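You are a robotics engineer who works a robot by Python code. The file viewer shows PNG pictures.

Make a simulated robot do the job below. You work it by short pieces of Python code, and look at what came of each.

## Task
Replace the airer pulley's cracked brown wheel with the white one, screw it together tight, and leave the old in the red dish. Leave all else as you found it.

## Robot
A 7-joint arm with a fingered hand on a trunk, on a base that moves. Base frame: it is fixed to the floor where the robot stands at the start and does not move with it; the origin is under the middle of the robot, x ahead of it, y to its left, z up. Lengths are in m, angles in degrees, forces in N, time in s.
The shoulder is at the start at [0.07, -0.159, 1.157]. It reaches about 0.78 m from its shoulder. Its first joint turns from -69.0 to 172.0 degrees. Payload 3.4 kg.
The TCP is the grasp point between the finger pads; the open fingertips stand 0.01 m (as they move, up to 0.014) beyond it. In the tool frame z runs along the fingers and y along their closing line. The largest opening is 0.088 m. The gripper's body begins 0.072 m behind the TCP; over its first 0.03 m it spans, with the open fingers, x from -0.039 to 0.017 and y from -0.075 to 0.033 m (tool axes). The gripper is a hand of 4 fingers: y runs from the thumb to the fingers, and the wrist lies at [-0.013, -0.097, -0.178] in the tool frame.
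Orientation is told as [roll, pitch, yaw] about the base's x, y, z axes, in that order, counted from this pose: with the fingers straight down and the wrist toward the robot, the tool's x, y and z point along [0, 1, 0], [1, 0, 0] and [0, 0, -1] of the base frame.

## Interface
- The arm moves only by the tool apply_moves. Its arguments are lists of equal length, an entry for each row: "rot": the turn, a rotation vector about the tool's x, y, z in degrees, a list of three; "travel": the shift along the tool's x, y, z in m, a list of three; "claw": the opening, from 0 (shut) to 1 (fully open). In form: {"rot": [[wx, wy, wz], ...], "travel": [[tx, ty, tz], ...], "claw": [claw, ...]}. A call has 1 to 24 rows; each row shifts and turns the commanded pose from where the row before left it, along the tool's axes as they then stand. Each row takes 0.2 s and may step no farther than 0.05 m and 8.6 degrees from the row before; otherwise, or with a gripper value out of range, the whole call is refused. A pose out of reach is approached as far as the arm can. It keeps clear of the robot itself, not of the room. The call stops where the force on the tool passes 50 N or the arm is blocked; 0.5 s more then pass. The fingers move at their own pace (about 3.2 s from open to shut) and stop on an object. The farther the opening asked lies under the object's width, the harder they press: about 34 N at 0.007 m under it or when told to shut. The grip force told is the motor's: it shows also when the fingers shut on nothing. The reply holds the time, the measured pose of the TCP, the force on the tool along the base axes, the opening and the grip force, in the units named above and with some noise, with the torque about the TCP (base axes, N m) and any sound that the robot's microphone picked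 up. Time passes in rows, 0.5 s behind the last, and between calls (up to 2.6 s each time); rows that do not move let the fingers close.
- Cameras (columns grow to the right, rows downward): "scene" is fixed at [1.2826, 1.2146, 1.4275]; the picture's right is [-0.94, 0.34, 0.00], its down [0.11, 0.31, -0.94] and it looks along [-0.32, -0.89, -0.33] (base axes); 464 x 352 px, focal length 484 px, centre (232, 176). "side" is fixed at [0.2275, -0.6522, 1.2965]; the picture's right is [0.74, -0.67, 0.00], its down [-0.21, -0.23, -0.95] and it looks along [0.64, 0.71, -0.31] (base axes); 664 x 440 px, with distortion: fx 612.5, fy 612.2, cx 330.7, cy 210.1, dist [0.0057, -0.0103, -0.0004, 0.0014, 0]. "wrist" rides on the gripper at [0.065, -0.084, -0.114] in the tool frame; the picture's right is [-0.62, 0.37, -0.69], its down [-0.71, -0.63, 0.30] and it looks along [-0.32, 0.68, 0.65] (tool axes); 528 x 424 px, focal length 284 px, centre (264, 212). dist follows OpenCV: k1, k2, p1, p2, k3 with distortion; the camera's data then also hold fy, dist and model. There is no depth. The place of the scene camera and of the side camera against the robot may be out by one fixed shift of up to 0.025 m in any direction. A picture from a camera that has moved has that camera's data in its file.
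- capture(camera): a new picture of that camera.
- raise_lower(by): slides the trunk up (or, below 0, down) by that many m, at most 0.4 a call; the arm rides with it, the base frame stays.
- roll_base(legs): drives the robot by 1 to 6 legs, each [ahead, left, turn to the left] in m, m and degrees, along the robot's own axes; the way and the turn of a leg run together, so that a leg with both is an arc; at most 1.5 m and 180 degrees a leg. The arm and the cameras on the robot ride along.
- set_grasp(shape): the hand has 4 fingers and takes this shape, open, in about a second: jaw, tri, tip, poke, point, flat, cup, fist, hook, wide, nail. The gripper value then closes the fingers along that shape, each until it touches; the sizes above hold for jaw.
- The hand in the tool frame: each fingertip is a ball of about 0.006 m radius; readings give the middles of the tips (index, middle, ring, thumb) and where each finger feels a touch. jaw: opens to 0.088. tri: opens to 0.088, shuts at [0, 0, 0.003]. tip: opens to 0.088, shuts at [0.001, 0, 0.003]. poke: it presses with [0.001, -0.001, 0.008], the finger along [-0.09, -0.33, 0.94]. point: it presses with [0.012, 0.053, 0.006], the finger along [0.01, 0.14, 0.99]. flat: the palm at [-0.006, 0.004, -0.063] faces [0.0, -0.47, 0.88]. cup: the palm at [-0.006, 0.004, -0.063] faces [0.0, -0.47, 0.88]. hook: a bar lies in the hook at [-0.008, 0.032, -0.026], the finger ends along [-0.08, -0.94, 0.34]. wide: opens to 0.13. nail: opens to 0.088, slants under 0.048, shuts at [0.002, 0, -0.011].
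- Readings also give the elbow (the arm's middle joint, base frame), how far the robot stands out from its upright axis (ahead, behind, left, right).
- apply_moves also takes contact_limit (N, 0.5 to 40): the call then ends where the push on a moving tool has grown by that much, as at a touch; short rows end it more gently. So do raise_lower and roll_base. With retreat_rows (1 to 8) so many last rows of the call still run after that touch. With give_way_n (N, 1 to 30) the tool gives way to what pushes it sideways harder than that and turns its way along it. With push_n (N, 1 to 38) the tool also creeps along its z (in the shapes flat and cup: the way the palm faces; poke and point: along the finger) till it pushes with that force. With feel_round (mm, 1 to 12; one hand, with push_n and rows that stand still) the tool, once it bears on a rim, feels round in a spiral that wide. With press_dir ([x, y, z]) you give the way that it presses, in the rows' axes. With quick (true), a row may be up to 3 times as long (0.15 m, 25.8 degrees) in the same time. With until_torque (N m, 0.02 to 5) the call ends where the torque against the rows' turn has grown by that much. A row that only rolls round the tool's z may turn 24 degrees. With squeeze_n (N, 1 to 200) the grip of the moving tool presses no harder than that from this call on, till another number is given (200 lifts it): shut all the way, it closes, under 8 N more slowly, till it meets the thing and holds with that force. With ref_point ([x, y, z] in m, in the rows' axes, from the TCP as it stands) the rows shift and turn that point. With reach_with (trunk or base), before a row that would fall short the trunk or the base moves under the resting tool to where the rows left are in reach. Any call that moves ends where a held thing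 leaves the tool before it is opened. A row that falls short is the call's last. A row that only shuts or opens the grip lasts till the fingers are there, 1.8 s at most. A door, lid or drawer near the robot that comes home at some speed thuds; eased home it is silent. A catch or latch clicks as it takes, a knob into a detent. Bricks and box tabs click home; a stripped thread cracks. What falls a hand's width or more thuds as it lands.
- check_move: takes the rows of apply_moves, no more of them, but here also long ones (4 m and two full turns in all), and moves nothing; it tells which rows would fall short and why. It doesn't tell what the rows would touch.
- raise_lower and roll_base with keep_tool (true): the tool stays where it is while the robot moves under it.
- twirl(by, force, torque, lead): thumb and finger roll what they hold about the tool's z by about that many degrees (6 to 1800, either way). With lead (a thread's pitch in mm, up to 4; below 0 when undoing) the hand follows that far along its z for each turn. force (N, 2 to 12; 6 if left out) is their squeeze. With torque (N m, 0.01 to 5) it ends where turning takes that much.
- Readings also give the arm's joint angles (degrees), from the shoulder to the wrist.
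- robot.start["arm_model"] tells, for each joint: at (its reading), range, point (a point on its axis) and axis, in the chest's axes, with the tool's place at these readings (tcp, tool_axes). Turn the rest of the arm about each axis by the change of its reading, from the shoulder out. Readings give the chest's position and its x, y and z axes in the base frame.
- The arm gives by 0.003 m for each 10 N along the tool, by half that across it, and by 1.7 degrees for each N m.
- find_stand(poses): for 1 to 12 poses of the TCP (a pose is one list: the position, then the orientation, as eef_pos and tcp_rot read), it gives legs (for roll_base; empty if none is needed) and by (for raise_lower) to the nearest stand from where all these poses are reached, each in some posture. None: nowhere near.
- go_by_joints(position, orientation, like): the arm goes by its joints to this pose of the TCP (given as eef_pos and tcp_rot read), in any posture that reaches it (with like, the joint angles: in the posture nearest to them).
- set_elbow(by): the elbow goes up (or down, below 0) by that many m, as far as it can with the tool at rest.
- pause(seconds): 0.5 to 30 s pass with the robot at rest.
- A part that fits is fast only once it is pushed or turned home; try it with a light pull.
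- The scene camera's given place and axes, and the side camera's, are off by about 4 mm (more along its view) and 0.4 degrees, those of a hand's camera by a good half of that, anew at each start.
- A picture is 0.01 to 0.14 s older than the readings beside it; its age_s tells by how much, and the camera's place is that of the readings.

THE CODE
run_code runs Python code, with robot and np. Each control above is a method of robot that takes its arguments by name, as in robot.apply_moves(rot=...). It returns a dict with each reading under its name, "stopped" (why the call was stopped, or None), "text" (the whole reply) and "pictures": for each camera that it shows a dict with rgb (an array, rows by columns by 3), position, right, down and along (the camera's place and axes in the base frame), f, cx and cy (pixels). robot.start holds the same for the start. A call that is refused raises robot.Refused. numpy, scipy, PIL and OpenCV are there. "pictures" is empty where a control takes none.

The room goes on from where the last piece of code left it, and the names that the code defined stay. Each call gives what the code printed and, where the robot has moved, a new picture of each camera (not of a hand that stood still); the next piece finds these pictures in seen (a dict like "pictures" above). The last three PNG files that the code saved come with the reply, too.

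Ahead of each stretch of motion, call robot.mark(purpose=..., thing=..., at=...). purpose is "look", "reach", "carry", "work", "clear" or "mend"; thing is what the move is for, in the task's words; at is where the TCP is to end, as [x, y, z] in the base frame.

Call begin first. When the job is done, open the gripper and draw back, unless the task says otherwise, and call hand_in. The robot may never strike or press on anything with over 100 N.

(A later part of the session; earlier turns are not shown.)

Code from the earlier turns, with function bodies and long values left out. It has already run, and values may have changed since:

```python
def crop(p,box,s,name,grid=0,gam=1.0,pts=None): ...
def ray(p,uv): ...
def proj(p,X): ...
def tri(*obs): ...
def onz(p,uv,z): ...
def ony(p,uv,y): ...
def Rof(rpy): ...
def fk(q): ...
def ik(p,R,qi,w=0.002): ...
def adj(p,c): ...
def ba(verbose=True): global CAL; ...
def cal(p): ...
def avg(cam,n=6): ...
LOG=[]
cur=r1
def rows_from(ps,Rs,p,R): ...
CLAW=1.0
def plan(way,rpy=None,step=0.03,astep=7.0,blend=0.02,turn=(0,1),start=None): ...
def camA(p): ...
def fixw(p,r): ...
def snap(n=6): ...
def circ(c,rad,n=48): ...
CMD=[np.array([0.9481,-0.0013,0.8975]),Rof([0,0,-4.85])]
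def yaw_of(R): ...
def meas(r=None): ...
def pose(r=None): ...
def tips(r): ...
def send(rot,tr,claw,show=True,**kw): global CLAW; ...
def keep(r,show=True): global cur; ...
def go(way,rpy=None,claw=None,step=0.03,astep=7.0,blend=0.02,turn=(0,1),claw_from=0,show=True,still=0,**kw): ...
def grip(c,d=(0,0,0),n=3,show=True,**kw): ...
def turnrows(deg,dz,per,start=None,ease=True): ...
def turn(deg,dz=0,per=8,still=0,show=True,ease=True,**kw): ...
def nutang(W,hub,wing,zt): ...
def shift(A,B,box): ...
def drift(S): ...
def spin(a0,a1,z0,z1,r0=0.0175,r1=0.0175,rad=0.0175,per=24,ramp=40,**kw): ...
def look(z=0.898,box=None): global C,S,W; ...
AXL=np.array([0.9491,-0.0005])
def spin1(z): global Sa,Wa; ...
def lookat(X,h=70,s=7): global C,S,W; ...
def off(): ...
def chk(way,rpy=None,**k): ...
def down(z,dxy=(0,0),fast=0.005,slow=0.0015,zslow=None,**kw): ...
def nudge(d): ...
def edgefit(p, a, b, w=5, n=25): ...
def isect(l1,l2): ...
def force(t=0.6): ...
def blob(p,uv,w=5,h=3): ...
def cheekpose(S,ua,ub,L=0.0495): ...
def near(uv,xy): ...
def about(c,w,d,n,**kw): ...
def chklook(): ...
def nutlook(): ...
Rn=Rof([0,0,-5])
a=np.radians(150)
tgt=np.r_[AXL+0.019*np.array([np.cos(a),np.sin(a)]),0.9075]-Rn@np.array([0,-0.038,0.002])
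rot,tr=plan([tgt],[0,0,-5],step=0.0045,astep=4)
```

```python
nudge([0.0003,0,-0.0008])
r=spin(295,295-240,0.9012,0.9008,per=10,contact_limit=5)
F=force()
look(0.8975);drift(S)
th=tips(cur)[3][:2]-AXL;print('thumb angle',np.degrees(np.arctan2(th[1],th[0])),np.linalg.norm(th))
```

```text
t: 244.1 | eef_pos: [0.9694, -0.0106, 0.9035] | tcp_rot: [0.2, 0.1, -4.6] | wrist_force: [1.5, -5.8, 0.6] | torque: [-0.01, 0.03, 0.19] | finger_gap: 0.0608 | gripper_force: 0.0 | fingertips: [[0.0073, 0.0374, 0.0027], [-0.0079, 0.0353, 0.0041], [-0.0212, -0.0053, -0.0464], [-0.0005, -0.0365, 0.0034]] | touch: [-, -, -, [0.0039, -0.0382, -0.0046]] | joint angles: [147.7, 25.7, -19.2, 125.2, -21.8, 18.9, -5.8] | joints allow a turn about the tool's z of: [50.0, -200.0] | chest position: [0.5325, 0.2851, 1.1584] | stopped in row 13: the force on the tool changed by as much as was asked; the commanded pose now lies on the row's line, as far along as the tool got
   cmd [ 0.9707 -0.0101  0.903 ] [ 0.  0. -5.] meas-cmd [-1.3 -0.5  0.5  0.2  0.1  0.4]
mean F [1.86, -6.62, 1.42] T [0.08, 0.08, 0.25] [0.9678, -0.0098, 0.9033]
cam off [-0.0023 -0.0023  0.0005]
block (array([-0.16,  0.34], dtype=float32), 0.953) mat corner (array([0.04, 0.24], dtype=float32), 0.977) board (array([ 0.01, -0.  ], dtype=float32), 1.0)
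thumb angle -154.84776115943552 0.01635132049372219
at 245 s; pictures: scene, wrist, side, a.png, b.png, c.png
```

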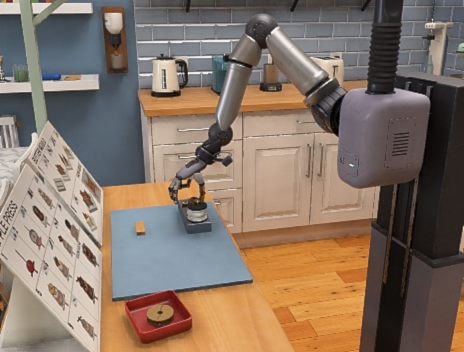

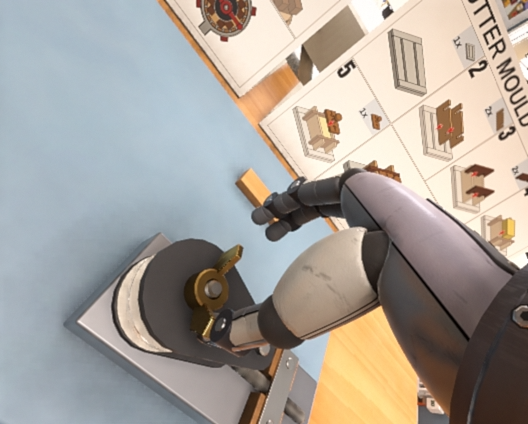

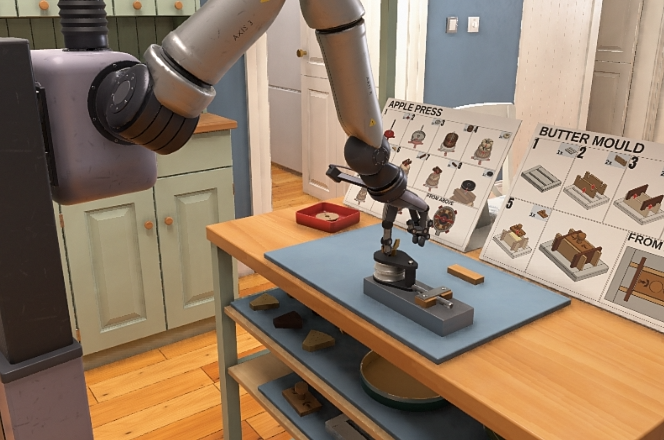

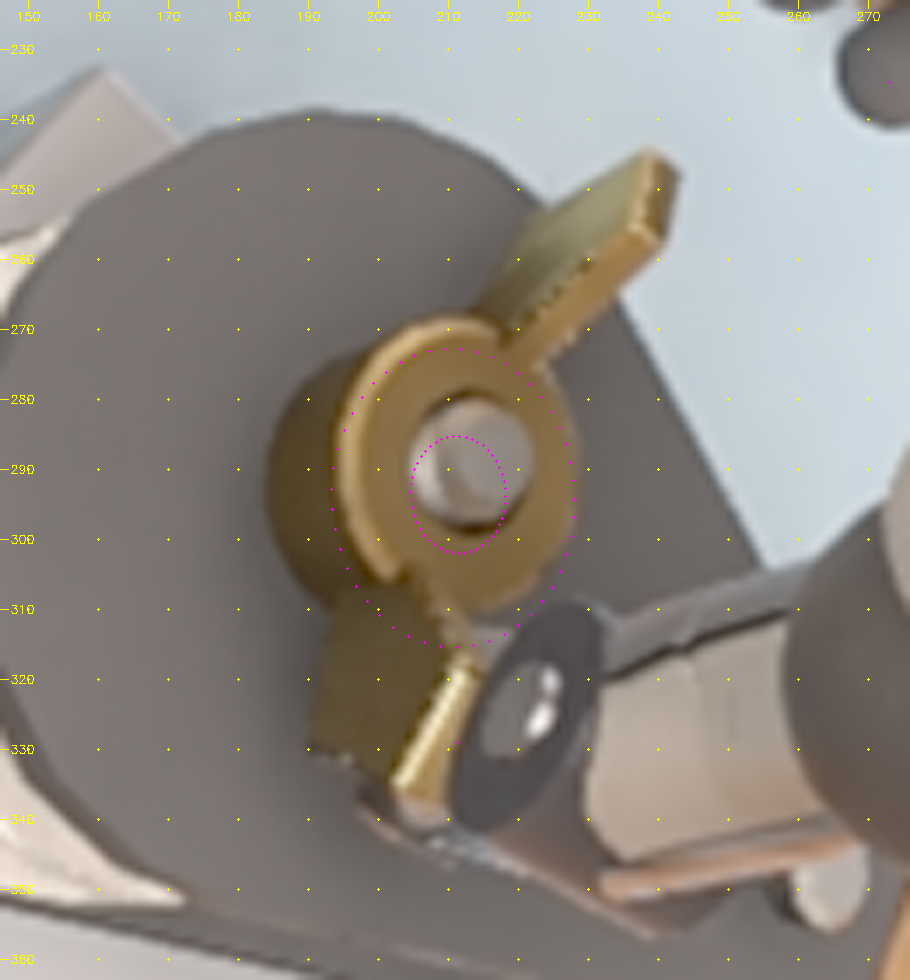

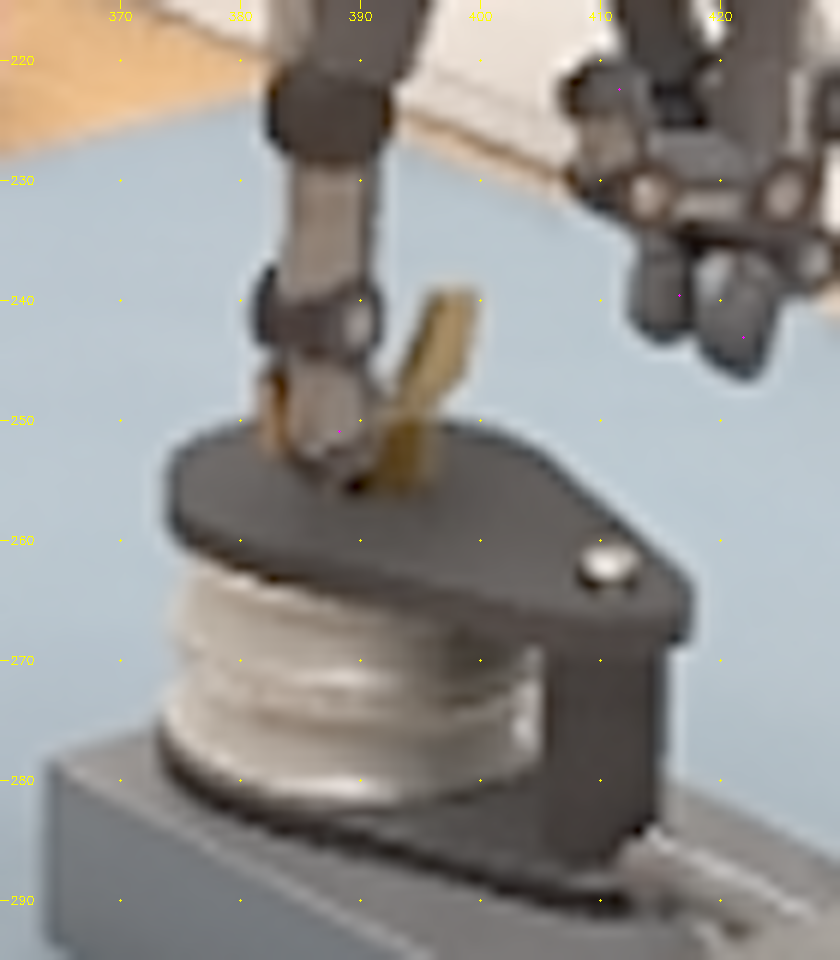

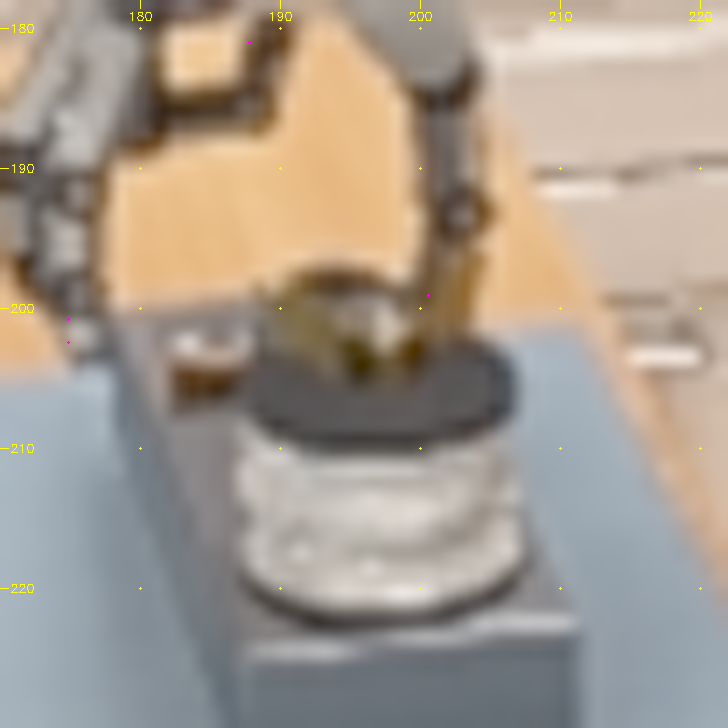

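```python
nutlook()
print(cur['text'])
print(CMD, CLAW)
print(off())
```

```text
cam off [-0.0023 -0.0023  0.0005]
[-0.0026 -0.001   0.0004] [0.7588, -0.0013, 1.3541]
pred [[218.1168 292.1653]] 0.90304375
t: 244.7
eef_pos: [0.9678, -0.0098, 0.9033]
tcp_rot: [0.2, 0.1, -4.6]
wrist_force: [2.2, -7.3, 1.2]
mean force: [1.86, -6.62, 1.42]
torque: [0.08, 0.08, 0.25]
finger_gap: 0.0621
gripper_force: 0.0
shape: tri
fingertips: [[0.0073, 0.0374, 0.0027], [-0.0079, 0.0353, 0.0041], [-0.0212, -0.0053, -0.0464], [-0.0005, -0.0365, 0.0034]]
touch: [-, -, -, [0.004, -0.0372, -0.0039]]
joint angles: [147.8, 25.8, -19.3, 125.3, -21.9, 19.0, -5.9]
elbow: [0.7588, -0.0013, 1.3541]
trunk travel left (down, up): [-0.78, 0.06]
robot x, y, heading: [0.5296, 0.2868, -0.1]
stands out: [0.497, 0.255, 0.255, 0.364]
chest position: [0.5326, 0.2849, 1.1584]
chest axes: [[1.0, -0.0002, -0.0008], [0.0002, 1.0, 0.0028], [0.0008, -0.0028, 1.0]]
[array([ 0.9707, -0.0101,  0.903 ]), array([[ 0.0872,  0.9962, -0.    ],
       [ 0.9962, -0.0872,  0.    ],
       [ 0.    , -0.    , -1.    ]])] 0.7
[-0.0026 -0.001   0.0004]
at 245 s; pictures: a.png, b.png, c.png
```

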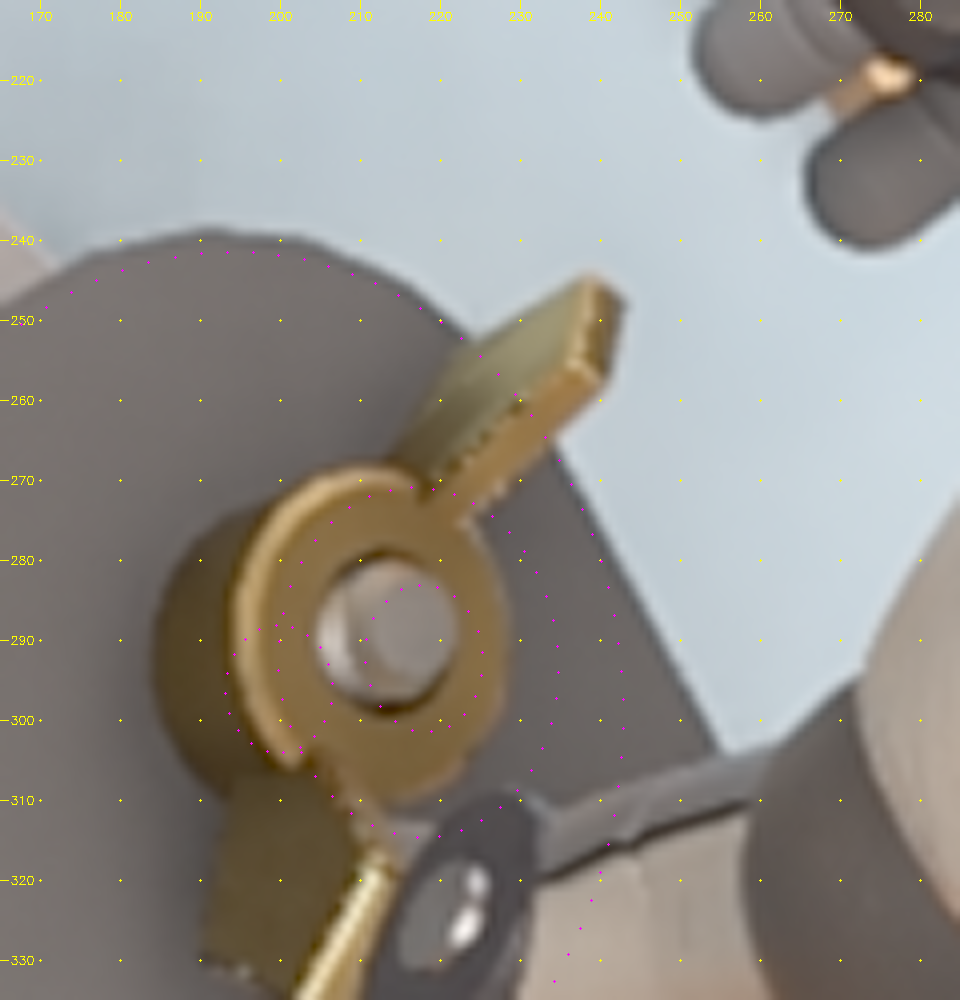

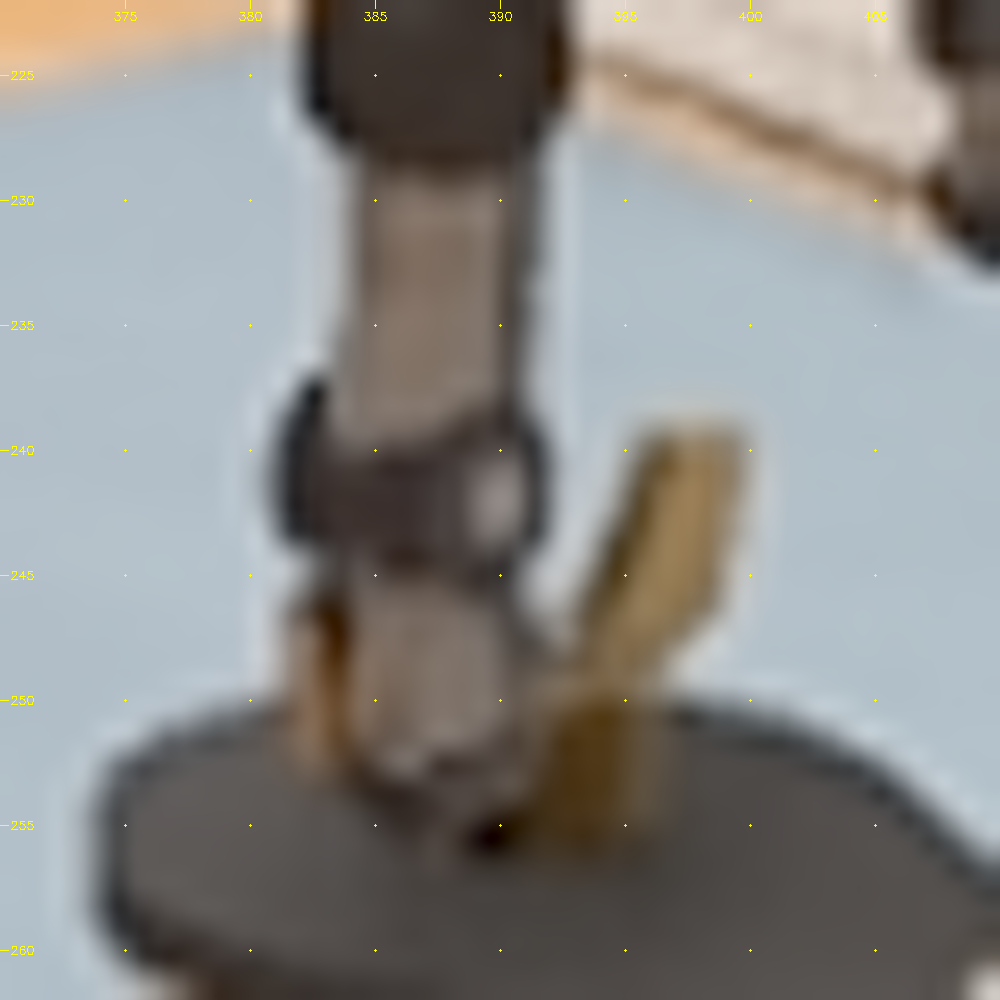

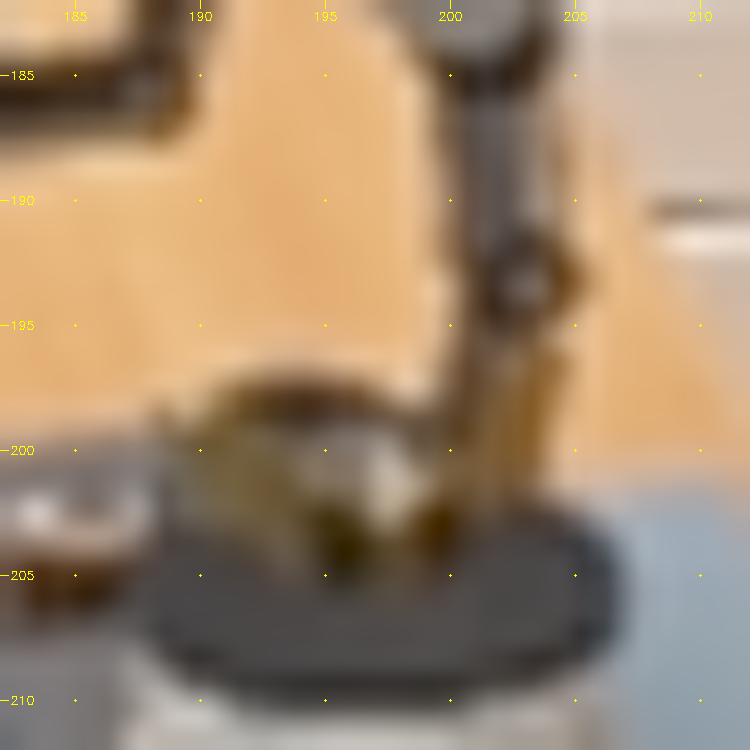

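```python
print(nutang(W,(211.3,289.5),(239.5,251),0.897))
crop(W,(140,180,330,400),5,'a.png',10,0.6)
for i,l in enumerate(LOG[:45]):
    print(i,l.get('t'),l.get('eef_pos'),l.get('tcp_rot'),l.get('wrist_force'),l.get('torque'),l.get('finger_gap'),l.get('gripper_force'),(l.get('stopped') or '')[:40])
print('...')
for i,l in list(enumerate(LOG))[-14:]:
    print(i,l.get('t'),l.get('eef_pos'),l.get('tcp_rot'),l.get('wrist_force'),l.get('torque'),l.get('finger_gap'),l.get('fingertips')[3],(l.get('stopped') or '')[:40])
```

```text
(array([0.9509, 0.0004, 0.897 ]), np.float64(0.019271666948038193), np.float64(-83.29490896155197))
0 4.7 [0.9091, -0.1892, 1.0245] [0.1, 0.1, 0.0] [-0.3, -0.2, 0.2] [0.02, 0.0, -0.01] 0.0864 0.0 
1 8.1 [0.948, 0.0016, 0.9407] [-0.1, -0.1, -4.8] [-0.3, -0.2, 0.0] [0.01, 0.01, 0.01] 0.0401 0.0 
2 8.6 [0.9481, 0.0016, 0.9407] [-0.1, -0.1, -4.8] [0.7, -0.3, -1.0] [0.01, 0.01, -0.03] 0.0401 0.1 
3 10.0 [0.9516, -0.0006, 0.903] [0.0, 0.0, -5.4] [0.1, -0.8, 0.3] [0.0, -0.01, -0.02] 0.0303 0.1 
4 12.8 [0.9511, -0.0003, 0.8972] [0.0, 0.1, -4.7] [1.4, 0.6, 0.3] [-0.03, 0.02, 0.0] 0.0304 0.1 stopped in row 12: the force on the tool
5 14.8 [0.9481, -0.002, 0.897] [0.0, 0.0, -4.7] [1.9, -0.5, 0.2] [0.03, 0.0, 0.0] 0.0113 13.7 
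6 18.1 [0.9496, -0.0028, 0.8956] [-0.1, -0.1, 34.9] [2.9, -4.6, -0.2] [-0.02, -0.09, -0.2] 0.01 19.3 
7 21.5 [0.9544, 0.0012, 0.8978] [0.0, -0.5, 85.1] [11.3, 6.5, 0.0] [0.05, -0.01, -0.02] 0.0048 20.6 
8 24.7 [0.9519, -0.0008, 0.896] [0.2, -0.1, 95.1] [-0.3, -0.4, -0.3] [-0.02, -0.01, -0.01] 0.0242 0.0 
9 26.4 [0.9519, -0.001, 0.8959] [0.2, -0.1, 95.1] [0.1, 0.3, 0.1] [0.03, -0.02, 0.01] 0.0142 5.2 
10 28.8 [0.9511, 0.0008, 0.8978] [-0.3, -0.3, 175.3] [-1.9, 2.9, -0.3] [-0.02, 0.06, -0.03] 0.0133 6.9 
11 34.2 [0.9475, -0.0011, 0.9035] [0.4, 0.2, -4.7] [0.4, 0.4, -0.2] [-0.01, -0.02, -0.02] 0.0618 0.0 
12 40.5 [0.975, -0.0164, 0.9054] [0.3, 0.3, -4.7] [-1.5, 1.3, -0.6] [-0.01, 0.02, -0.07] 0.0629 0.0 
13 46.0 [0.9756, -0.0157, 0.9078] [0.3, 0.2, -4.7] [-1.2, 1.6, -0.1] [0.02, -0.02, -0.05] 0.0619 0.0 
14 51.2 [0.9754, -0.0162, 0.9077] [0.3, 0.2, -4.7] [-1.8, 2.5, 0.5] [0.0, 0.0, -0.02] 0.0615 0.1 
15 56.4 [0.9757, -0.0175, 0.9086] [0.3, 0.3, -4.7] [-2.5, 0.7, 0.0] [-0.01, -0.01, -0.06] 0.0634 0.0 
16 61.7 [0.9765, -0.0178, 0.911] [0.3, 0.0, -4.9] [-0.2, 0.6, 0.1] [0.01, -0.04, -0.01] 0.062 0.0 
17 63.5 [0.9491, 0.0003, 0.9046] [0.1, 0.0, -3.0] [0.4, 0.0, 0.4] [0.03, 0.01, 0.0] 0.0281 0.0 
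18 65.3 [0.9494, 0.0001, 0.9047] [0.1, 0.0, -3.1] [0.7, -0.7, 1.6] [-0.03, -0.01, -0.01] 0.0114 4.8 
19 67.2 [0.9487, -0.0006, 0.921] [0.1, 0.1, -2.9] [1.1, 0.0, -0.3] [0.0, -0.01, 0.02] 0.0115 4.9 
20 69.7 [0.9712, 0.1004, 0.8292] [0.0, 0.1, -3.2] [-0.1, 0.5, -0.3] [0.01, 0.01, -0.01] 0.0103 4.8 
21 72.0 [0.9695, 0.1006, 0.8239] [0.1, 0.1, -3.0] [-0.1, 0.5, 0.5] [0.0, -0.03, -0.02] 0.0138 5.5 stopped in row 9: the force on the tool 
22 73.2 [0.9695, 0.1006, 0.8239] [0.1, 0.1, -3.0] [0.0, 0.5, -0.2] [0.0, -0.02, 0.03] 0.0274 0.1 
23 76.4 [0.9487, -0.0008, 0.8977] [0.2, 0.0, -6.3] [-0.8, -0.5, 0.4] [-0.02, 0.01, 0.01] 0.0728 0.1 
24 77.8 [0.9492, -0.0009, 0.8875] [0.2, 0.0, -6.3] [-0.4, 0.1, 0.4] [0.0, 0.01, 0.01] 0.0663 0.0 
25 79.9 [0.9492, -0.0008, 0.8873] [0.2, 0.1, -6.3] [-0.2, 0.9, -0.3] [-0.02, -0.05, -0.02] 0.0506 12.1 
26 82.5 [0.9487, -0.0004, 0.9147] [0.2, 0.0, -6.3] [-0.6, 0.1, -1.5] [0.03, 0.0, -0.02] 0.0504 12.5 
27 86.4 [1.1052, -0.0263, 0.8455] [0.2, -0.1, -6.8] [0.3, -0.4, -1.6] [0.01, -0.05, 0.01] 0.0503 12.0 
28 89.2 [1.1061, -0.0279, 0.8309] [0.2, -0.1, -6.8] [-0.9, 0.1, 0.4] [-0.02, -0.02, 0.0] 0.0503 11.9 stopped in row 12: the force on the tool
29 90.4 [1.106, -0.0282, 0.8306] [0.2, -0.1, -6.8] [-0.3, 0.2, -0.7] [0.01, -0.02, -0.02] 0.071 0.1 
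30 93.7 [0.9477, 0.0002, 0.8926] [0.0, 0.1, 11.7] [-0.5, -0.9, 0.3] [0.04, 0.0, 0.0] 0.0711 0.0 
31 94.8 [0.9482, -0.0003, 0.8764] [0.0, 0.1, 11.7] [-0.2, 0.1, -0.4] [-0.03, 0.0, -0.06] 0.0667 0.1 
32 96.8 [0.9486, -0.0006, 0.8765] [0.0, 0.1, 11.7] [1.2, 1.2, 0.9] [-0.03, -0.04, -0.04] 0.0498 9.4 
33 100.3 [0.9488, -0.0003, 0.9227] [0.0, 0.1, 11.7] [0.0, 0.6, -0.6] [0.01, -0.03, -0.01] 0.0493 9.4 
34 103.3 [1.0645, 0.0783, 0.831] [0.0, 0.1, 11.7] [-0.5, -0.6, -0.7] [-0.02, -0.06, -0.03] 0.0493 8.7 
35 105.6 [1.0652, 0.0787, 0.8243] [0.0, 0.1, 11.7] [0.5, -0.5, 0.7] [-0.01, 0.0, -0.01] 0.0493 9.0 stopped in row 9: the force on the tool 
36 107.1 [1.0653, 0.0788, 0.8241] [0.0, 0.1, 11.7] [-0.2, -0.4, -0.9] [0.02, -0.01, 0.02] 0.0694 0.0 
37 110.5 [0.9494, 0.0001, 0.8762] [-0.1, 0.1, 11.7] [0.7, 0.4, 1.0] [-0.01, 0.0, 0.02] 0.0694 0.1 
38 111.9 [0.949, 0.0003, 0.8608] [-0.1, 0.1, 11.7] [0.1, 0.3, -0.4] [-0.01, 0.03, 0.0] 0.0651 0.0 
39 113.7 [0.9489, 0.0003, 0.8606] [0.0, 0.1, 11.7] [0.1, 0.3, -0.4] [0.01, 0.02, -0.02] 0.0487 9.2 
40 117.3 [0.9484, -0.0005, 0.9251] [0.0, 0.1, 11.7] [0.1, 0.7, -1.0] [0.01, 0.01, 0.01] 0.0487 9.4 
41 122.5 [1.1379, 0.3728, 0.8498] [0.1, 0.1, 41.7] [-0.5, 0.8, 0.0] [-0.03, -0.01, 0.01] 0.0487 9.3 
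42 125.5 [1.136, 0.3711, 0.8162] [0.1, 0.1, 41.7] [0.6, 0.5, 0.4] [-0.02, -0.02, -0.03] 0.0483 8.5 stopped in row 13: the force on the tool
43 126.8 [1.136, 0.3709, 0.816] [0.1, 0.1, 41.7] [0.2, 0.6, -0.3] [0.02, -0.02, 0.0] 0.0624 0.1 
44 131.9 [1.0073, -0.1712, 0.8471] [0.0, -0.1, 24.9] [-0.4, -0.3, -0.6] [0.0, -0.01, -0.02] 0.0705 0.1 
...
73 196.7 [0.9705, 0.1009, 0.8516] [0.2, 0.2, -6.4] [-0.2, 0.3, 0.1] [-0.02, 0.01, -0.02] 0.03 [-0.0003, -0.0225, 0.0032] 
74 198.7 [0.9691, 0.1007, 0.8225] [0.2, 0.2, -6.4] [-0.3, 0.1, 0.5] [0.01, 0.01, 0.01] 0.0266 [-0.0005, -0.0198, 0.0013] 
75 200.7 [0.9688, 0.1006, 0.8227] [0.2, 0.2, -6.4] [0.4, -1.3, 2.4] [-0.02, -0.05, -0.04] 0.0099 [-0.0009, -0.0141, 0.003] 
76 205.7 [0.949, 0.0009, 0.9148] [0.3, 0.2, 79.7] [-0.2, -0.5, -0.2] [0.03, -0.01, 0.02] 0.0083 [-0.0003, -0.0137, 0.0033] 
77 207.0 [0.9508, -0.0007, 0.9118] [4.3, -0.1, 79.8] [0.9, 0.0, -0.3] [0.0, -0.01, -0.01] 0.0083 [-0.0003, -0.0137, 0.0033] 
78 209.7 [0.952, -0.0002, 0.9036] [4.3, -0.1, 79.7] [-0.8, -0.2, 1.5] [-0.01, 0.0, -0.03] 0.007 [0.0003, -0.0132, 0.0031] stopped in row 11: the force on the tool
79 210.3 [0.952, -0.0001, 0.9037] [4.3, -0.1, 79.7] [-0.5, -0.8, 0.9] [0.03, -0.01, -0.01] 0.0068 [0.0003, -0.0132, 0.0031] 
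80 214.8 [0.9474, -0.0051, 0.9032] [4.5, -0.1, -25.1] [-0.4, 0.5, 1.6] [0.0, 0.03, 0.07] 0.0087 [-0.0002, -0.0137, 0.0025] 
81 218.4 [0.9715, 0.0061, 0.9102] [0.2, 0.3, -5.3] [-0.1, 0.5, -0.3] [-0.01, 0.01, 0.03] 0.0632 [0.0012, -0.0376, 0.0032] 
82 226.0 [0.9952, -0.0204, 0.9069] [0.2, 0.4, -5.4] [2.1, 0.0, -0.8] [-0.04, 0.01, -0.03] 0.0609 [-0.0016, -0.0365, 0.0014] 
83 233.8 [0.9875, 0.0131, 0.9054] [0.3, 0.2, -5.4] [-3.1, 1.1, 0.0] [0.01, 0.02, -0.03] 0.0636 [0.0025, -0.0376, 0.0025] 
84 240.6 [0.9942, -0.0197, 0.9019] [0.2, 0.1, -5.1] [2.2, -0.3, -0.8] [-0.01, 0.02, -0.01] 0.0604 [-0.0023, -0.0347, 0.0021] 
85 244.1 [0.9694, -0.0106, 0.9035] [0.2, 0.1, -4.6] [1.5, -5.8, 0.6] [-0.01, 0.03, 0.19] 0.0608 [-0.0005, -0.0365, 0.0034] stopped in row 13: the force on the tool
86 244.7 [0.9678, -0.0098, 0.9033] [0.2, 0.1, -4.6] [2.2, -7.3, 1.2] [0.08, 0.08, 0.25] 0.0621 [-0.0005, -0.0365, 0.0034] 
at 245 s; pictures: a.png
```

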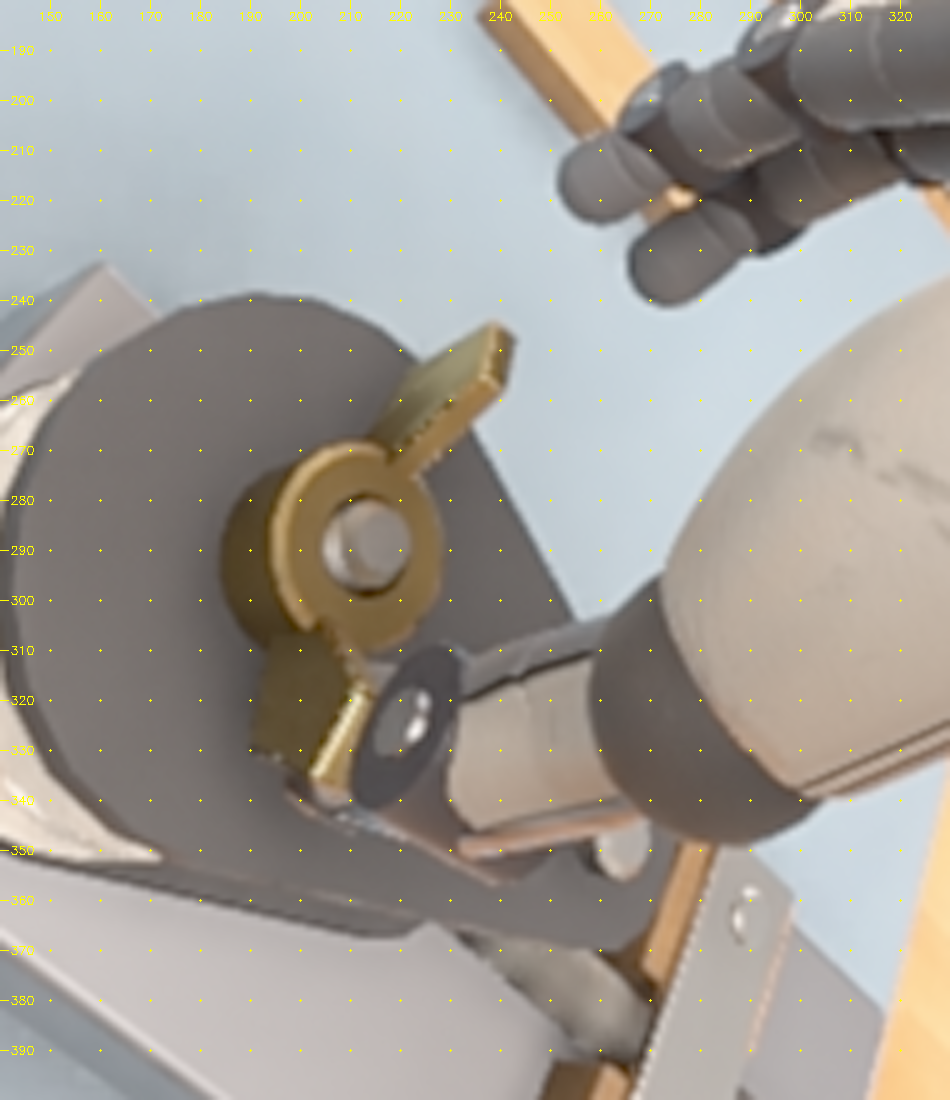

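```python
print(nutang(W,(211.3,289.5),(206.5,337),0.897))
W_snug,S_snug,C_snug=W,S,C
nudge([-0.0015,0,0])
p,R=pose()
h0,h1=0.037,0.0182
th=p+R@[0,-h0,0]; d=th[:2]-AXL; r0=np.hypot(*d); a0=np.degrees(np.arctan2(d[1],d[0]))%360
Y1=58.;R1=Rof([0,0,Y1]);P1=np.r_[AXL,0.9015]+R1@[0.004,0,0]
d=(P1+R1@[0,-h1,0])[:2]-AXL; r1=np.hypot(*d); a1=np.degrees(np.arctan2(d[1],d[0]))%360
print(r0,a0,r1,a1)
n=13;ps=[];Rs=[];cl=[]
for t in np.arange(1,n+1)/n:
    e=0.35*t+0.65*(3*t*t-2*t**3); g=np.clip((t-0.2)/0.8,0,1)
    Rk=Rof([0,0,-5+(Y1+5)*e]); h=h0+(h1-h0)*g
    a=a0+(a1-a0)*(1-(1-t)**2); rr=r0+(r1-r0)*t+0.003*np.sin(np.pi*t)
    T=np.r_[AXL+rr*np.array([np.cos(np.radians(a)),np.sin(np.radians(a))]),p[2]+(P1[2]-p[2])*e]
    pk=T-Rk@[0,-h,0];ps.append(pk);Rs.append(Rk);cl.append(0.7+(0.275-0.7)*g)
    u=np.array([np.cos(np.radians(6)),np.sin(np.radians(6))]);v=np.array([-u[1],u[0]])
    print(round(t,2),[tuple((np.array([(q[:2]-AXL)@u,(q[:2]-AXL)@v])*1000).round(1).tolist()) for q in (T,pk+Rk@[-0.008,h,0],pk+Rk@[0.0075,h,0])],round(cl[-1],2))
rot,tr=rows_from(ps,Rs,p,R)
print(np.abs(rot).max(), robot.check_move(rot=rot,travel=tr,claw=cl)['text'])
```

```text
(array([0.9509, 0.0004, 0.897 ]), np.float64(0.02410470568218641), np.float64(92.2322140527288))
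0.01793899705247129 200.92913517377767 0.018634376834227688 225.60459316624141
0.08 [(-17.7, -6.0), (54.2, -25.0), (56.6, -9.6)] 0.7
0.15 [(-18.0, -7.3), (55.0, -21.7), (56.3, -6.2)] 0.7
0.23 [(-18.2, -8.5), (54.3, -17.0), (54.4, -1.5)] 0.68
0.31 [(-18.2, -9.6), (51.1, -11.5), (49.8, 3.9)] 0.64
0.38 [(-18.1, -10.6), (47.5, -6.0), (44.5, 9.2)] 0.6
0.46 [(-17.9, -11.4), (43.4, -0.7), (38.8, 14.1)] 0.56
0.54 [(-17.6, -12.0), (38.8, 4.0), (32.6, 18.2)] 0.52
0.62 [(-17.1, -12.4), (34.0, 7.9), (26.3, 21.3)] 0.48
0.69 [(-16.6, -12.6), (29.2, 10.8), (20.1, 23.3)] 0.44
0.77 [(-16.1, -12.7), (24.7, 12.5), (14.4, 24.2)] 0.4
0.85 [(-15.5, -12.5), (20.6, 13.3), (9.4, 24.1)] 0.36
0.92 [(-14.9, -12.3), (17.1, 13.0), (5.3, 23.1)] 0.32
1.0 [(-14.4, -11.9), (14.4, 11.9), (2.1, 21.4)] 0.28
6.411834319526626 every row is in reach
fingertips at the last pose, as now bent (base frame): [[0.957, 0.038, 0.898], [0.97, 0.03, 0.897], [0.958, -0.013, 0.948], [0.925, -0.028, 0.898]]
at 245 s; pictures: scene, wrist, side
```

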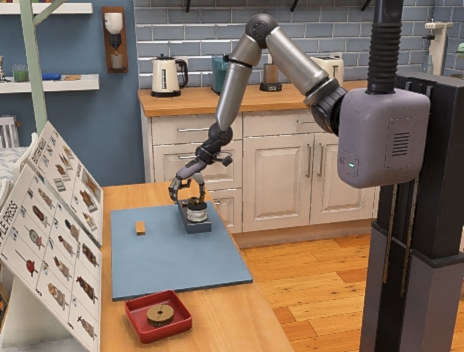

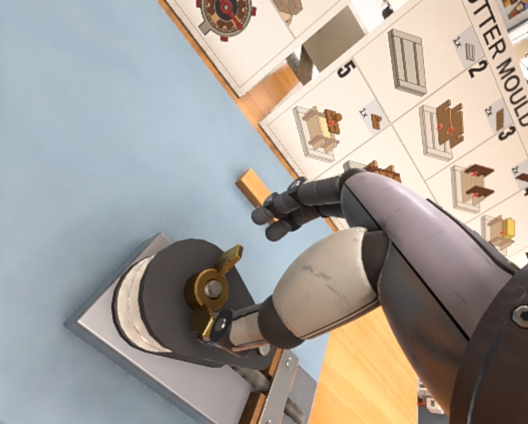

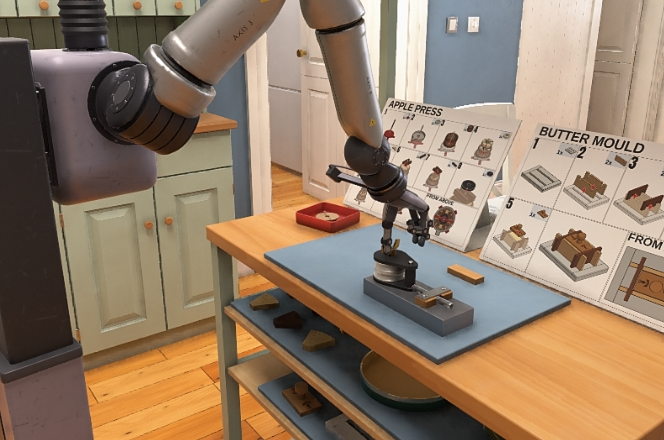

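```python
robot.mark(purpose='reach',thing='wing nut of the pulley',at=[float(x) for x in P1])
r=send(rot,tr,cl,squeeze_n=30)
nutlook()
print((tips(cur)[:,:2]-AXL)*1000)
crop(W,(190,190,330,330),7,'a.png',10,0.6,proj(cal(W),np.r_[circ(np.r_[AXL,0.887],0.029,90),circ(np.r_[AXL,0.897],0.0102,40),circ(np.r_[AXL,0.9008],0.004,20)]))
drift(S)
```

```text
t: 247.9 | eef_pos: [0.9431, 0.0034, 0.9022] | tcp_rot: [0.0, -0.1, 58.0] | wrist_force: [-0.6, 0.0, 0.2] | torque: [-0.01, 0.02, 0.05] | finger_gap: 0.0248 | gripper_force: 0.0 | fingertips: [[0.0072, 0.0183, 0.0031], [-0.0083, 0.0184, 0.0023], [-0.0212, -0.0053, -0.0464], [-0.0005, -0.0185, 0.0025]] | joint angles: [163.1, 74.7, -7.9, 109.4, -45.2, -37.6, -64.8] | joints allow a turn about the tool's z of: [120.0, -150.0] | chest position: [0.5305, 0.2859, 1.157]
   cmd [0.9457 0.0016 0.9015] [ 0.  0. 58.] meas-cmd [-2.6  1.8  0.7  0.1 -0.1  0. ]
cam off [-0.0015  0.0006 -0.0014]
[-0.002   0.0012 -0.0003] [0.6499, -0.1404, 1.2144]
pred [[251.8551 271.9516]] 0.9015
[[  0.1994  21.4544]
 [ 13.3971  13.3254]
 [ 11.7779 -13.6093]
 [-12.7717 -13.8342]]
block (array([-0.05,  0.38], dtype=float32), 0.954) mat corner (array([0.1 , 0.25], dtype=float32), 0.967) board (array([ 0., -0.], dtype=float32), 1.0)
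at 248 s; pictures: scene, wrist, side, b.png, c.png, a.png
```

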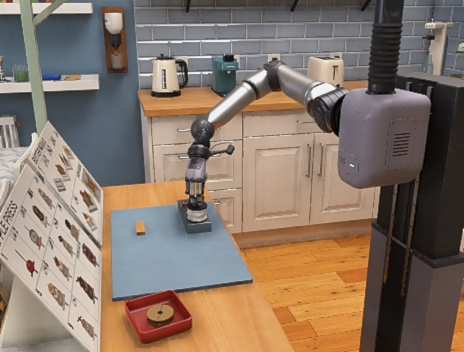

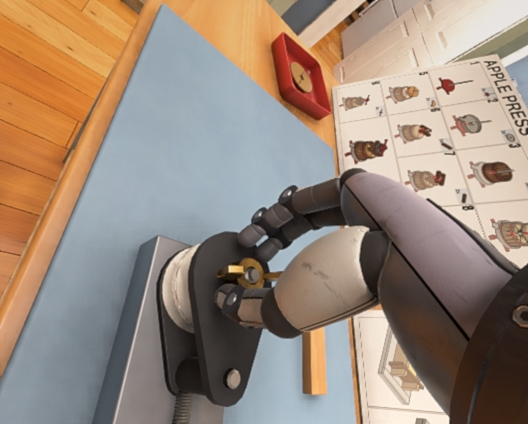

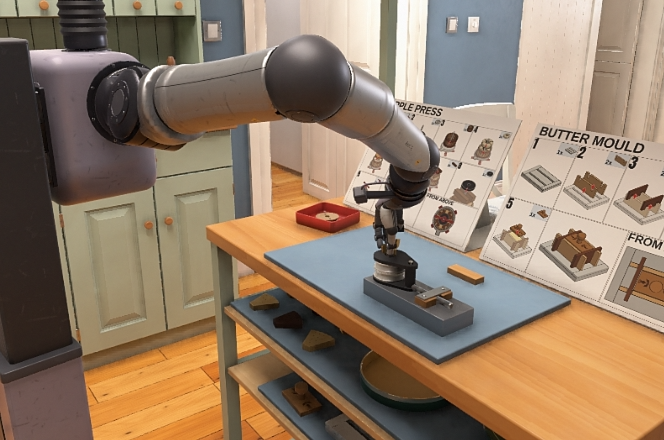

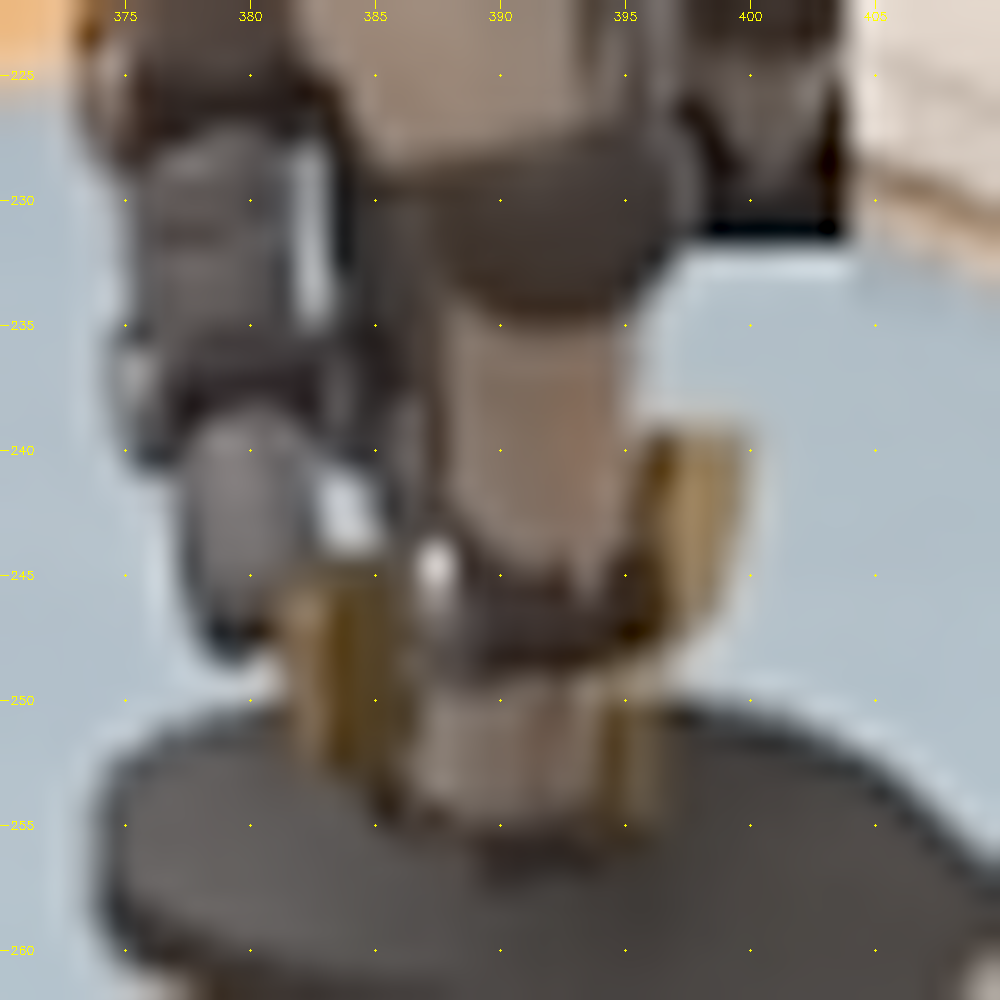

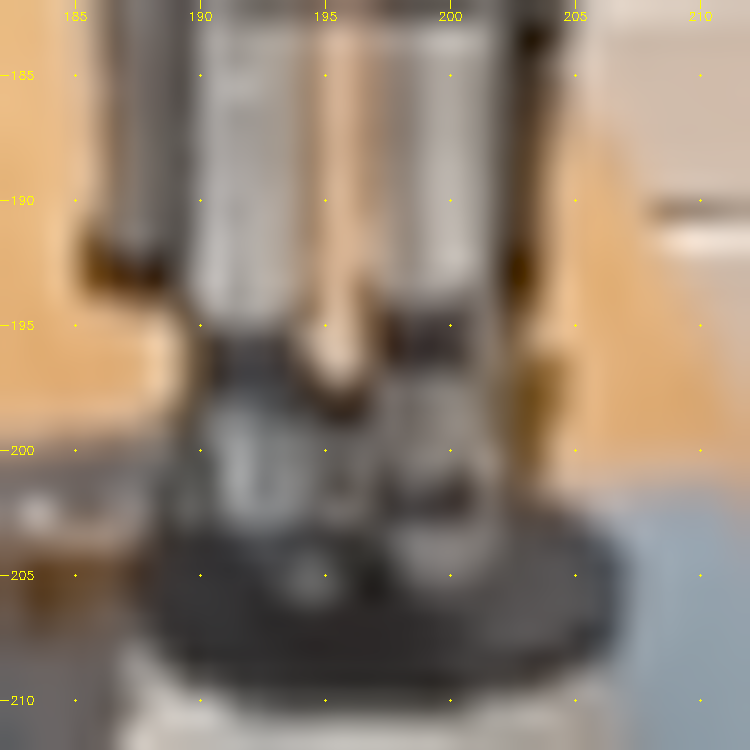

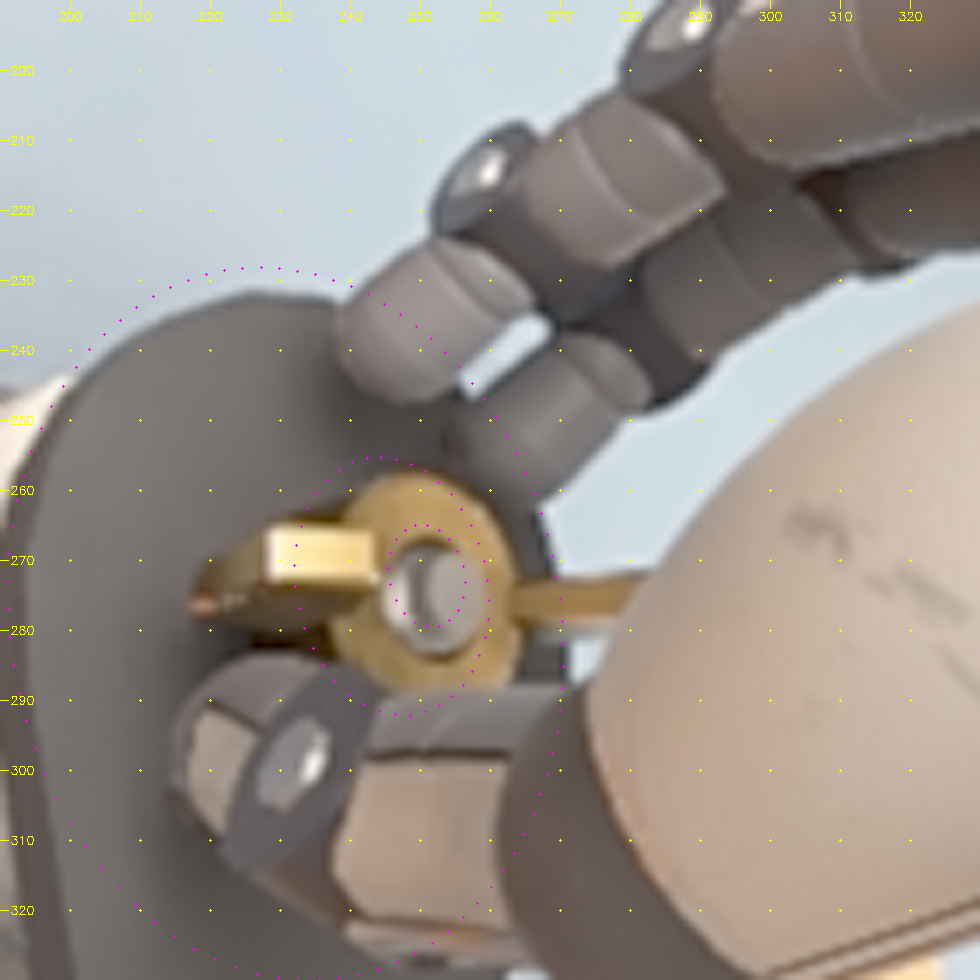

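```python
b=onz(cal(W),(254.3,275.3),0.9008);print(b, AXL-b[:2])
S_pre=S
nudge([-0.002,0.0013,0])
p,R=pose();ps=[];Rs=[]
ys=[56,52.5,49,46]+list(46-2.3*np.arange(1,21))
for i,y in enumerate(ys):
    Rk=Rof([0,0,y]);tgt=np.r_[AXL,0.9005]+Rk@[0.004,0,0]
    f=max(0,1-(i+1)/3)
    ps.append(tgt+f*(p-(np.r_[AXL,0.9005]+R@[0.004,0,0])));Rs.append(Rk)
rot,tr=rows_from(ps,Rs,p,R)
robot.mark(purpose='work',thing='wing nut of the pulley (screw it tight)',at=[float(x) for x in ps[-1]])
r=send(rot,tr,[CLAW]*len(rot),until_torque=0.35)
nutlook()
print((tips(cur)[:,:2]-AXL)*1000)
crop(W,(190,190,330,330),7,'a.png',10,0.6,proj(cal(W),np.r_[circ(np.r_[AXL,0.887],0.029,90),circ(np.r_[AXL,0.897],0.0102,40),circ(np.r_[AXL,0.9008],0.004,20)]))
drift(S)
```

```text
[ 0.9515 -0.0019  0.9008] [-0.0024  0.0014]
t: 254.2 | eef_pos: [0.9487, 0.0025, 0.9] | tcp_rot: [0.4, 0.3, 11.0] | wrist_force: [-1.4, -0.5, -1.4] | torque: [0.01, 0.03, 0.39] | finger_gap: 0.0247 | gripper_force: 0.1 | fingertips: [[0.0072, 0.0183, 0.0031], [-0.007, 0.0187, 0.0031], [-0.0212, -0.0053, -0.0464], [0.0005, -0.019, 0.0036]] | touch: [-, [-0.0097, 0.0172, 0.0023], -, [0.0029, -0.0173, 0.0024]] | joint angles: [155.1, 41.1, -19.5, 126.3, -23.8, 11.1, -30.2] | joints allow a turn about the tool's z of: [70.0, -190.0] | chest position: [0.5321, 0.2865, 1.1583] | stopped in row 22: the torque grew by the amount asked; the commanded pose is now the measured one
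   cmd [0.9483 0.0034 0.9005] [ 0.  0. 11.] meas-cmd [ 0.4 -0.9 -0.5  0.3  0.4  0. ]
cam off [ 0.0009 -0.0012  0.0002]
[ 0.0006 -0.0011 -0.0001] [0.7138, -0.0627, 1.3315]
pred [[251.8545 271.9509]] 0.9005
[[ 15.8312  14.4806]
 [ 18.9291   0.6169]
 [ -1.9261 -17.8952]
 [-19.5092   0.7974]]
block (array([-0.32,  0.36], dtype=float32), 0.935) mat corner (array([0.08, 0.24], dtype=float32), 0.975) board (array([ 0., -0.], dtype=float32), 1.0)
at 254 s; pictures: scene, wrist, side, b.png, c.png, a.png
```

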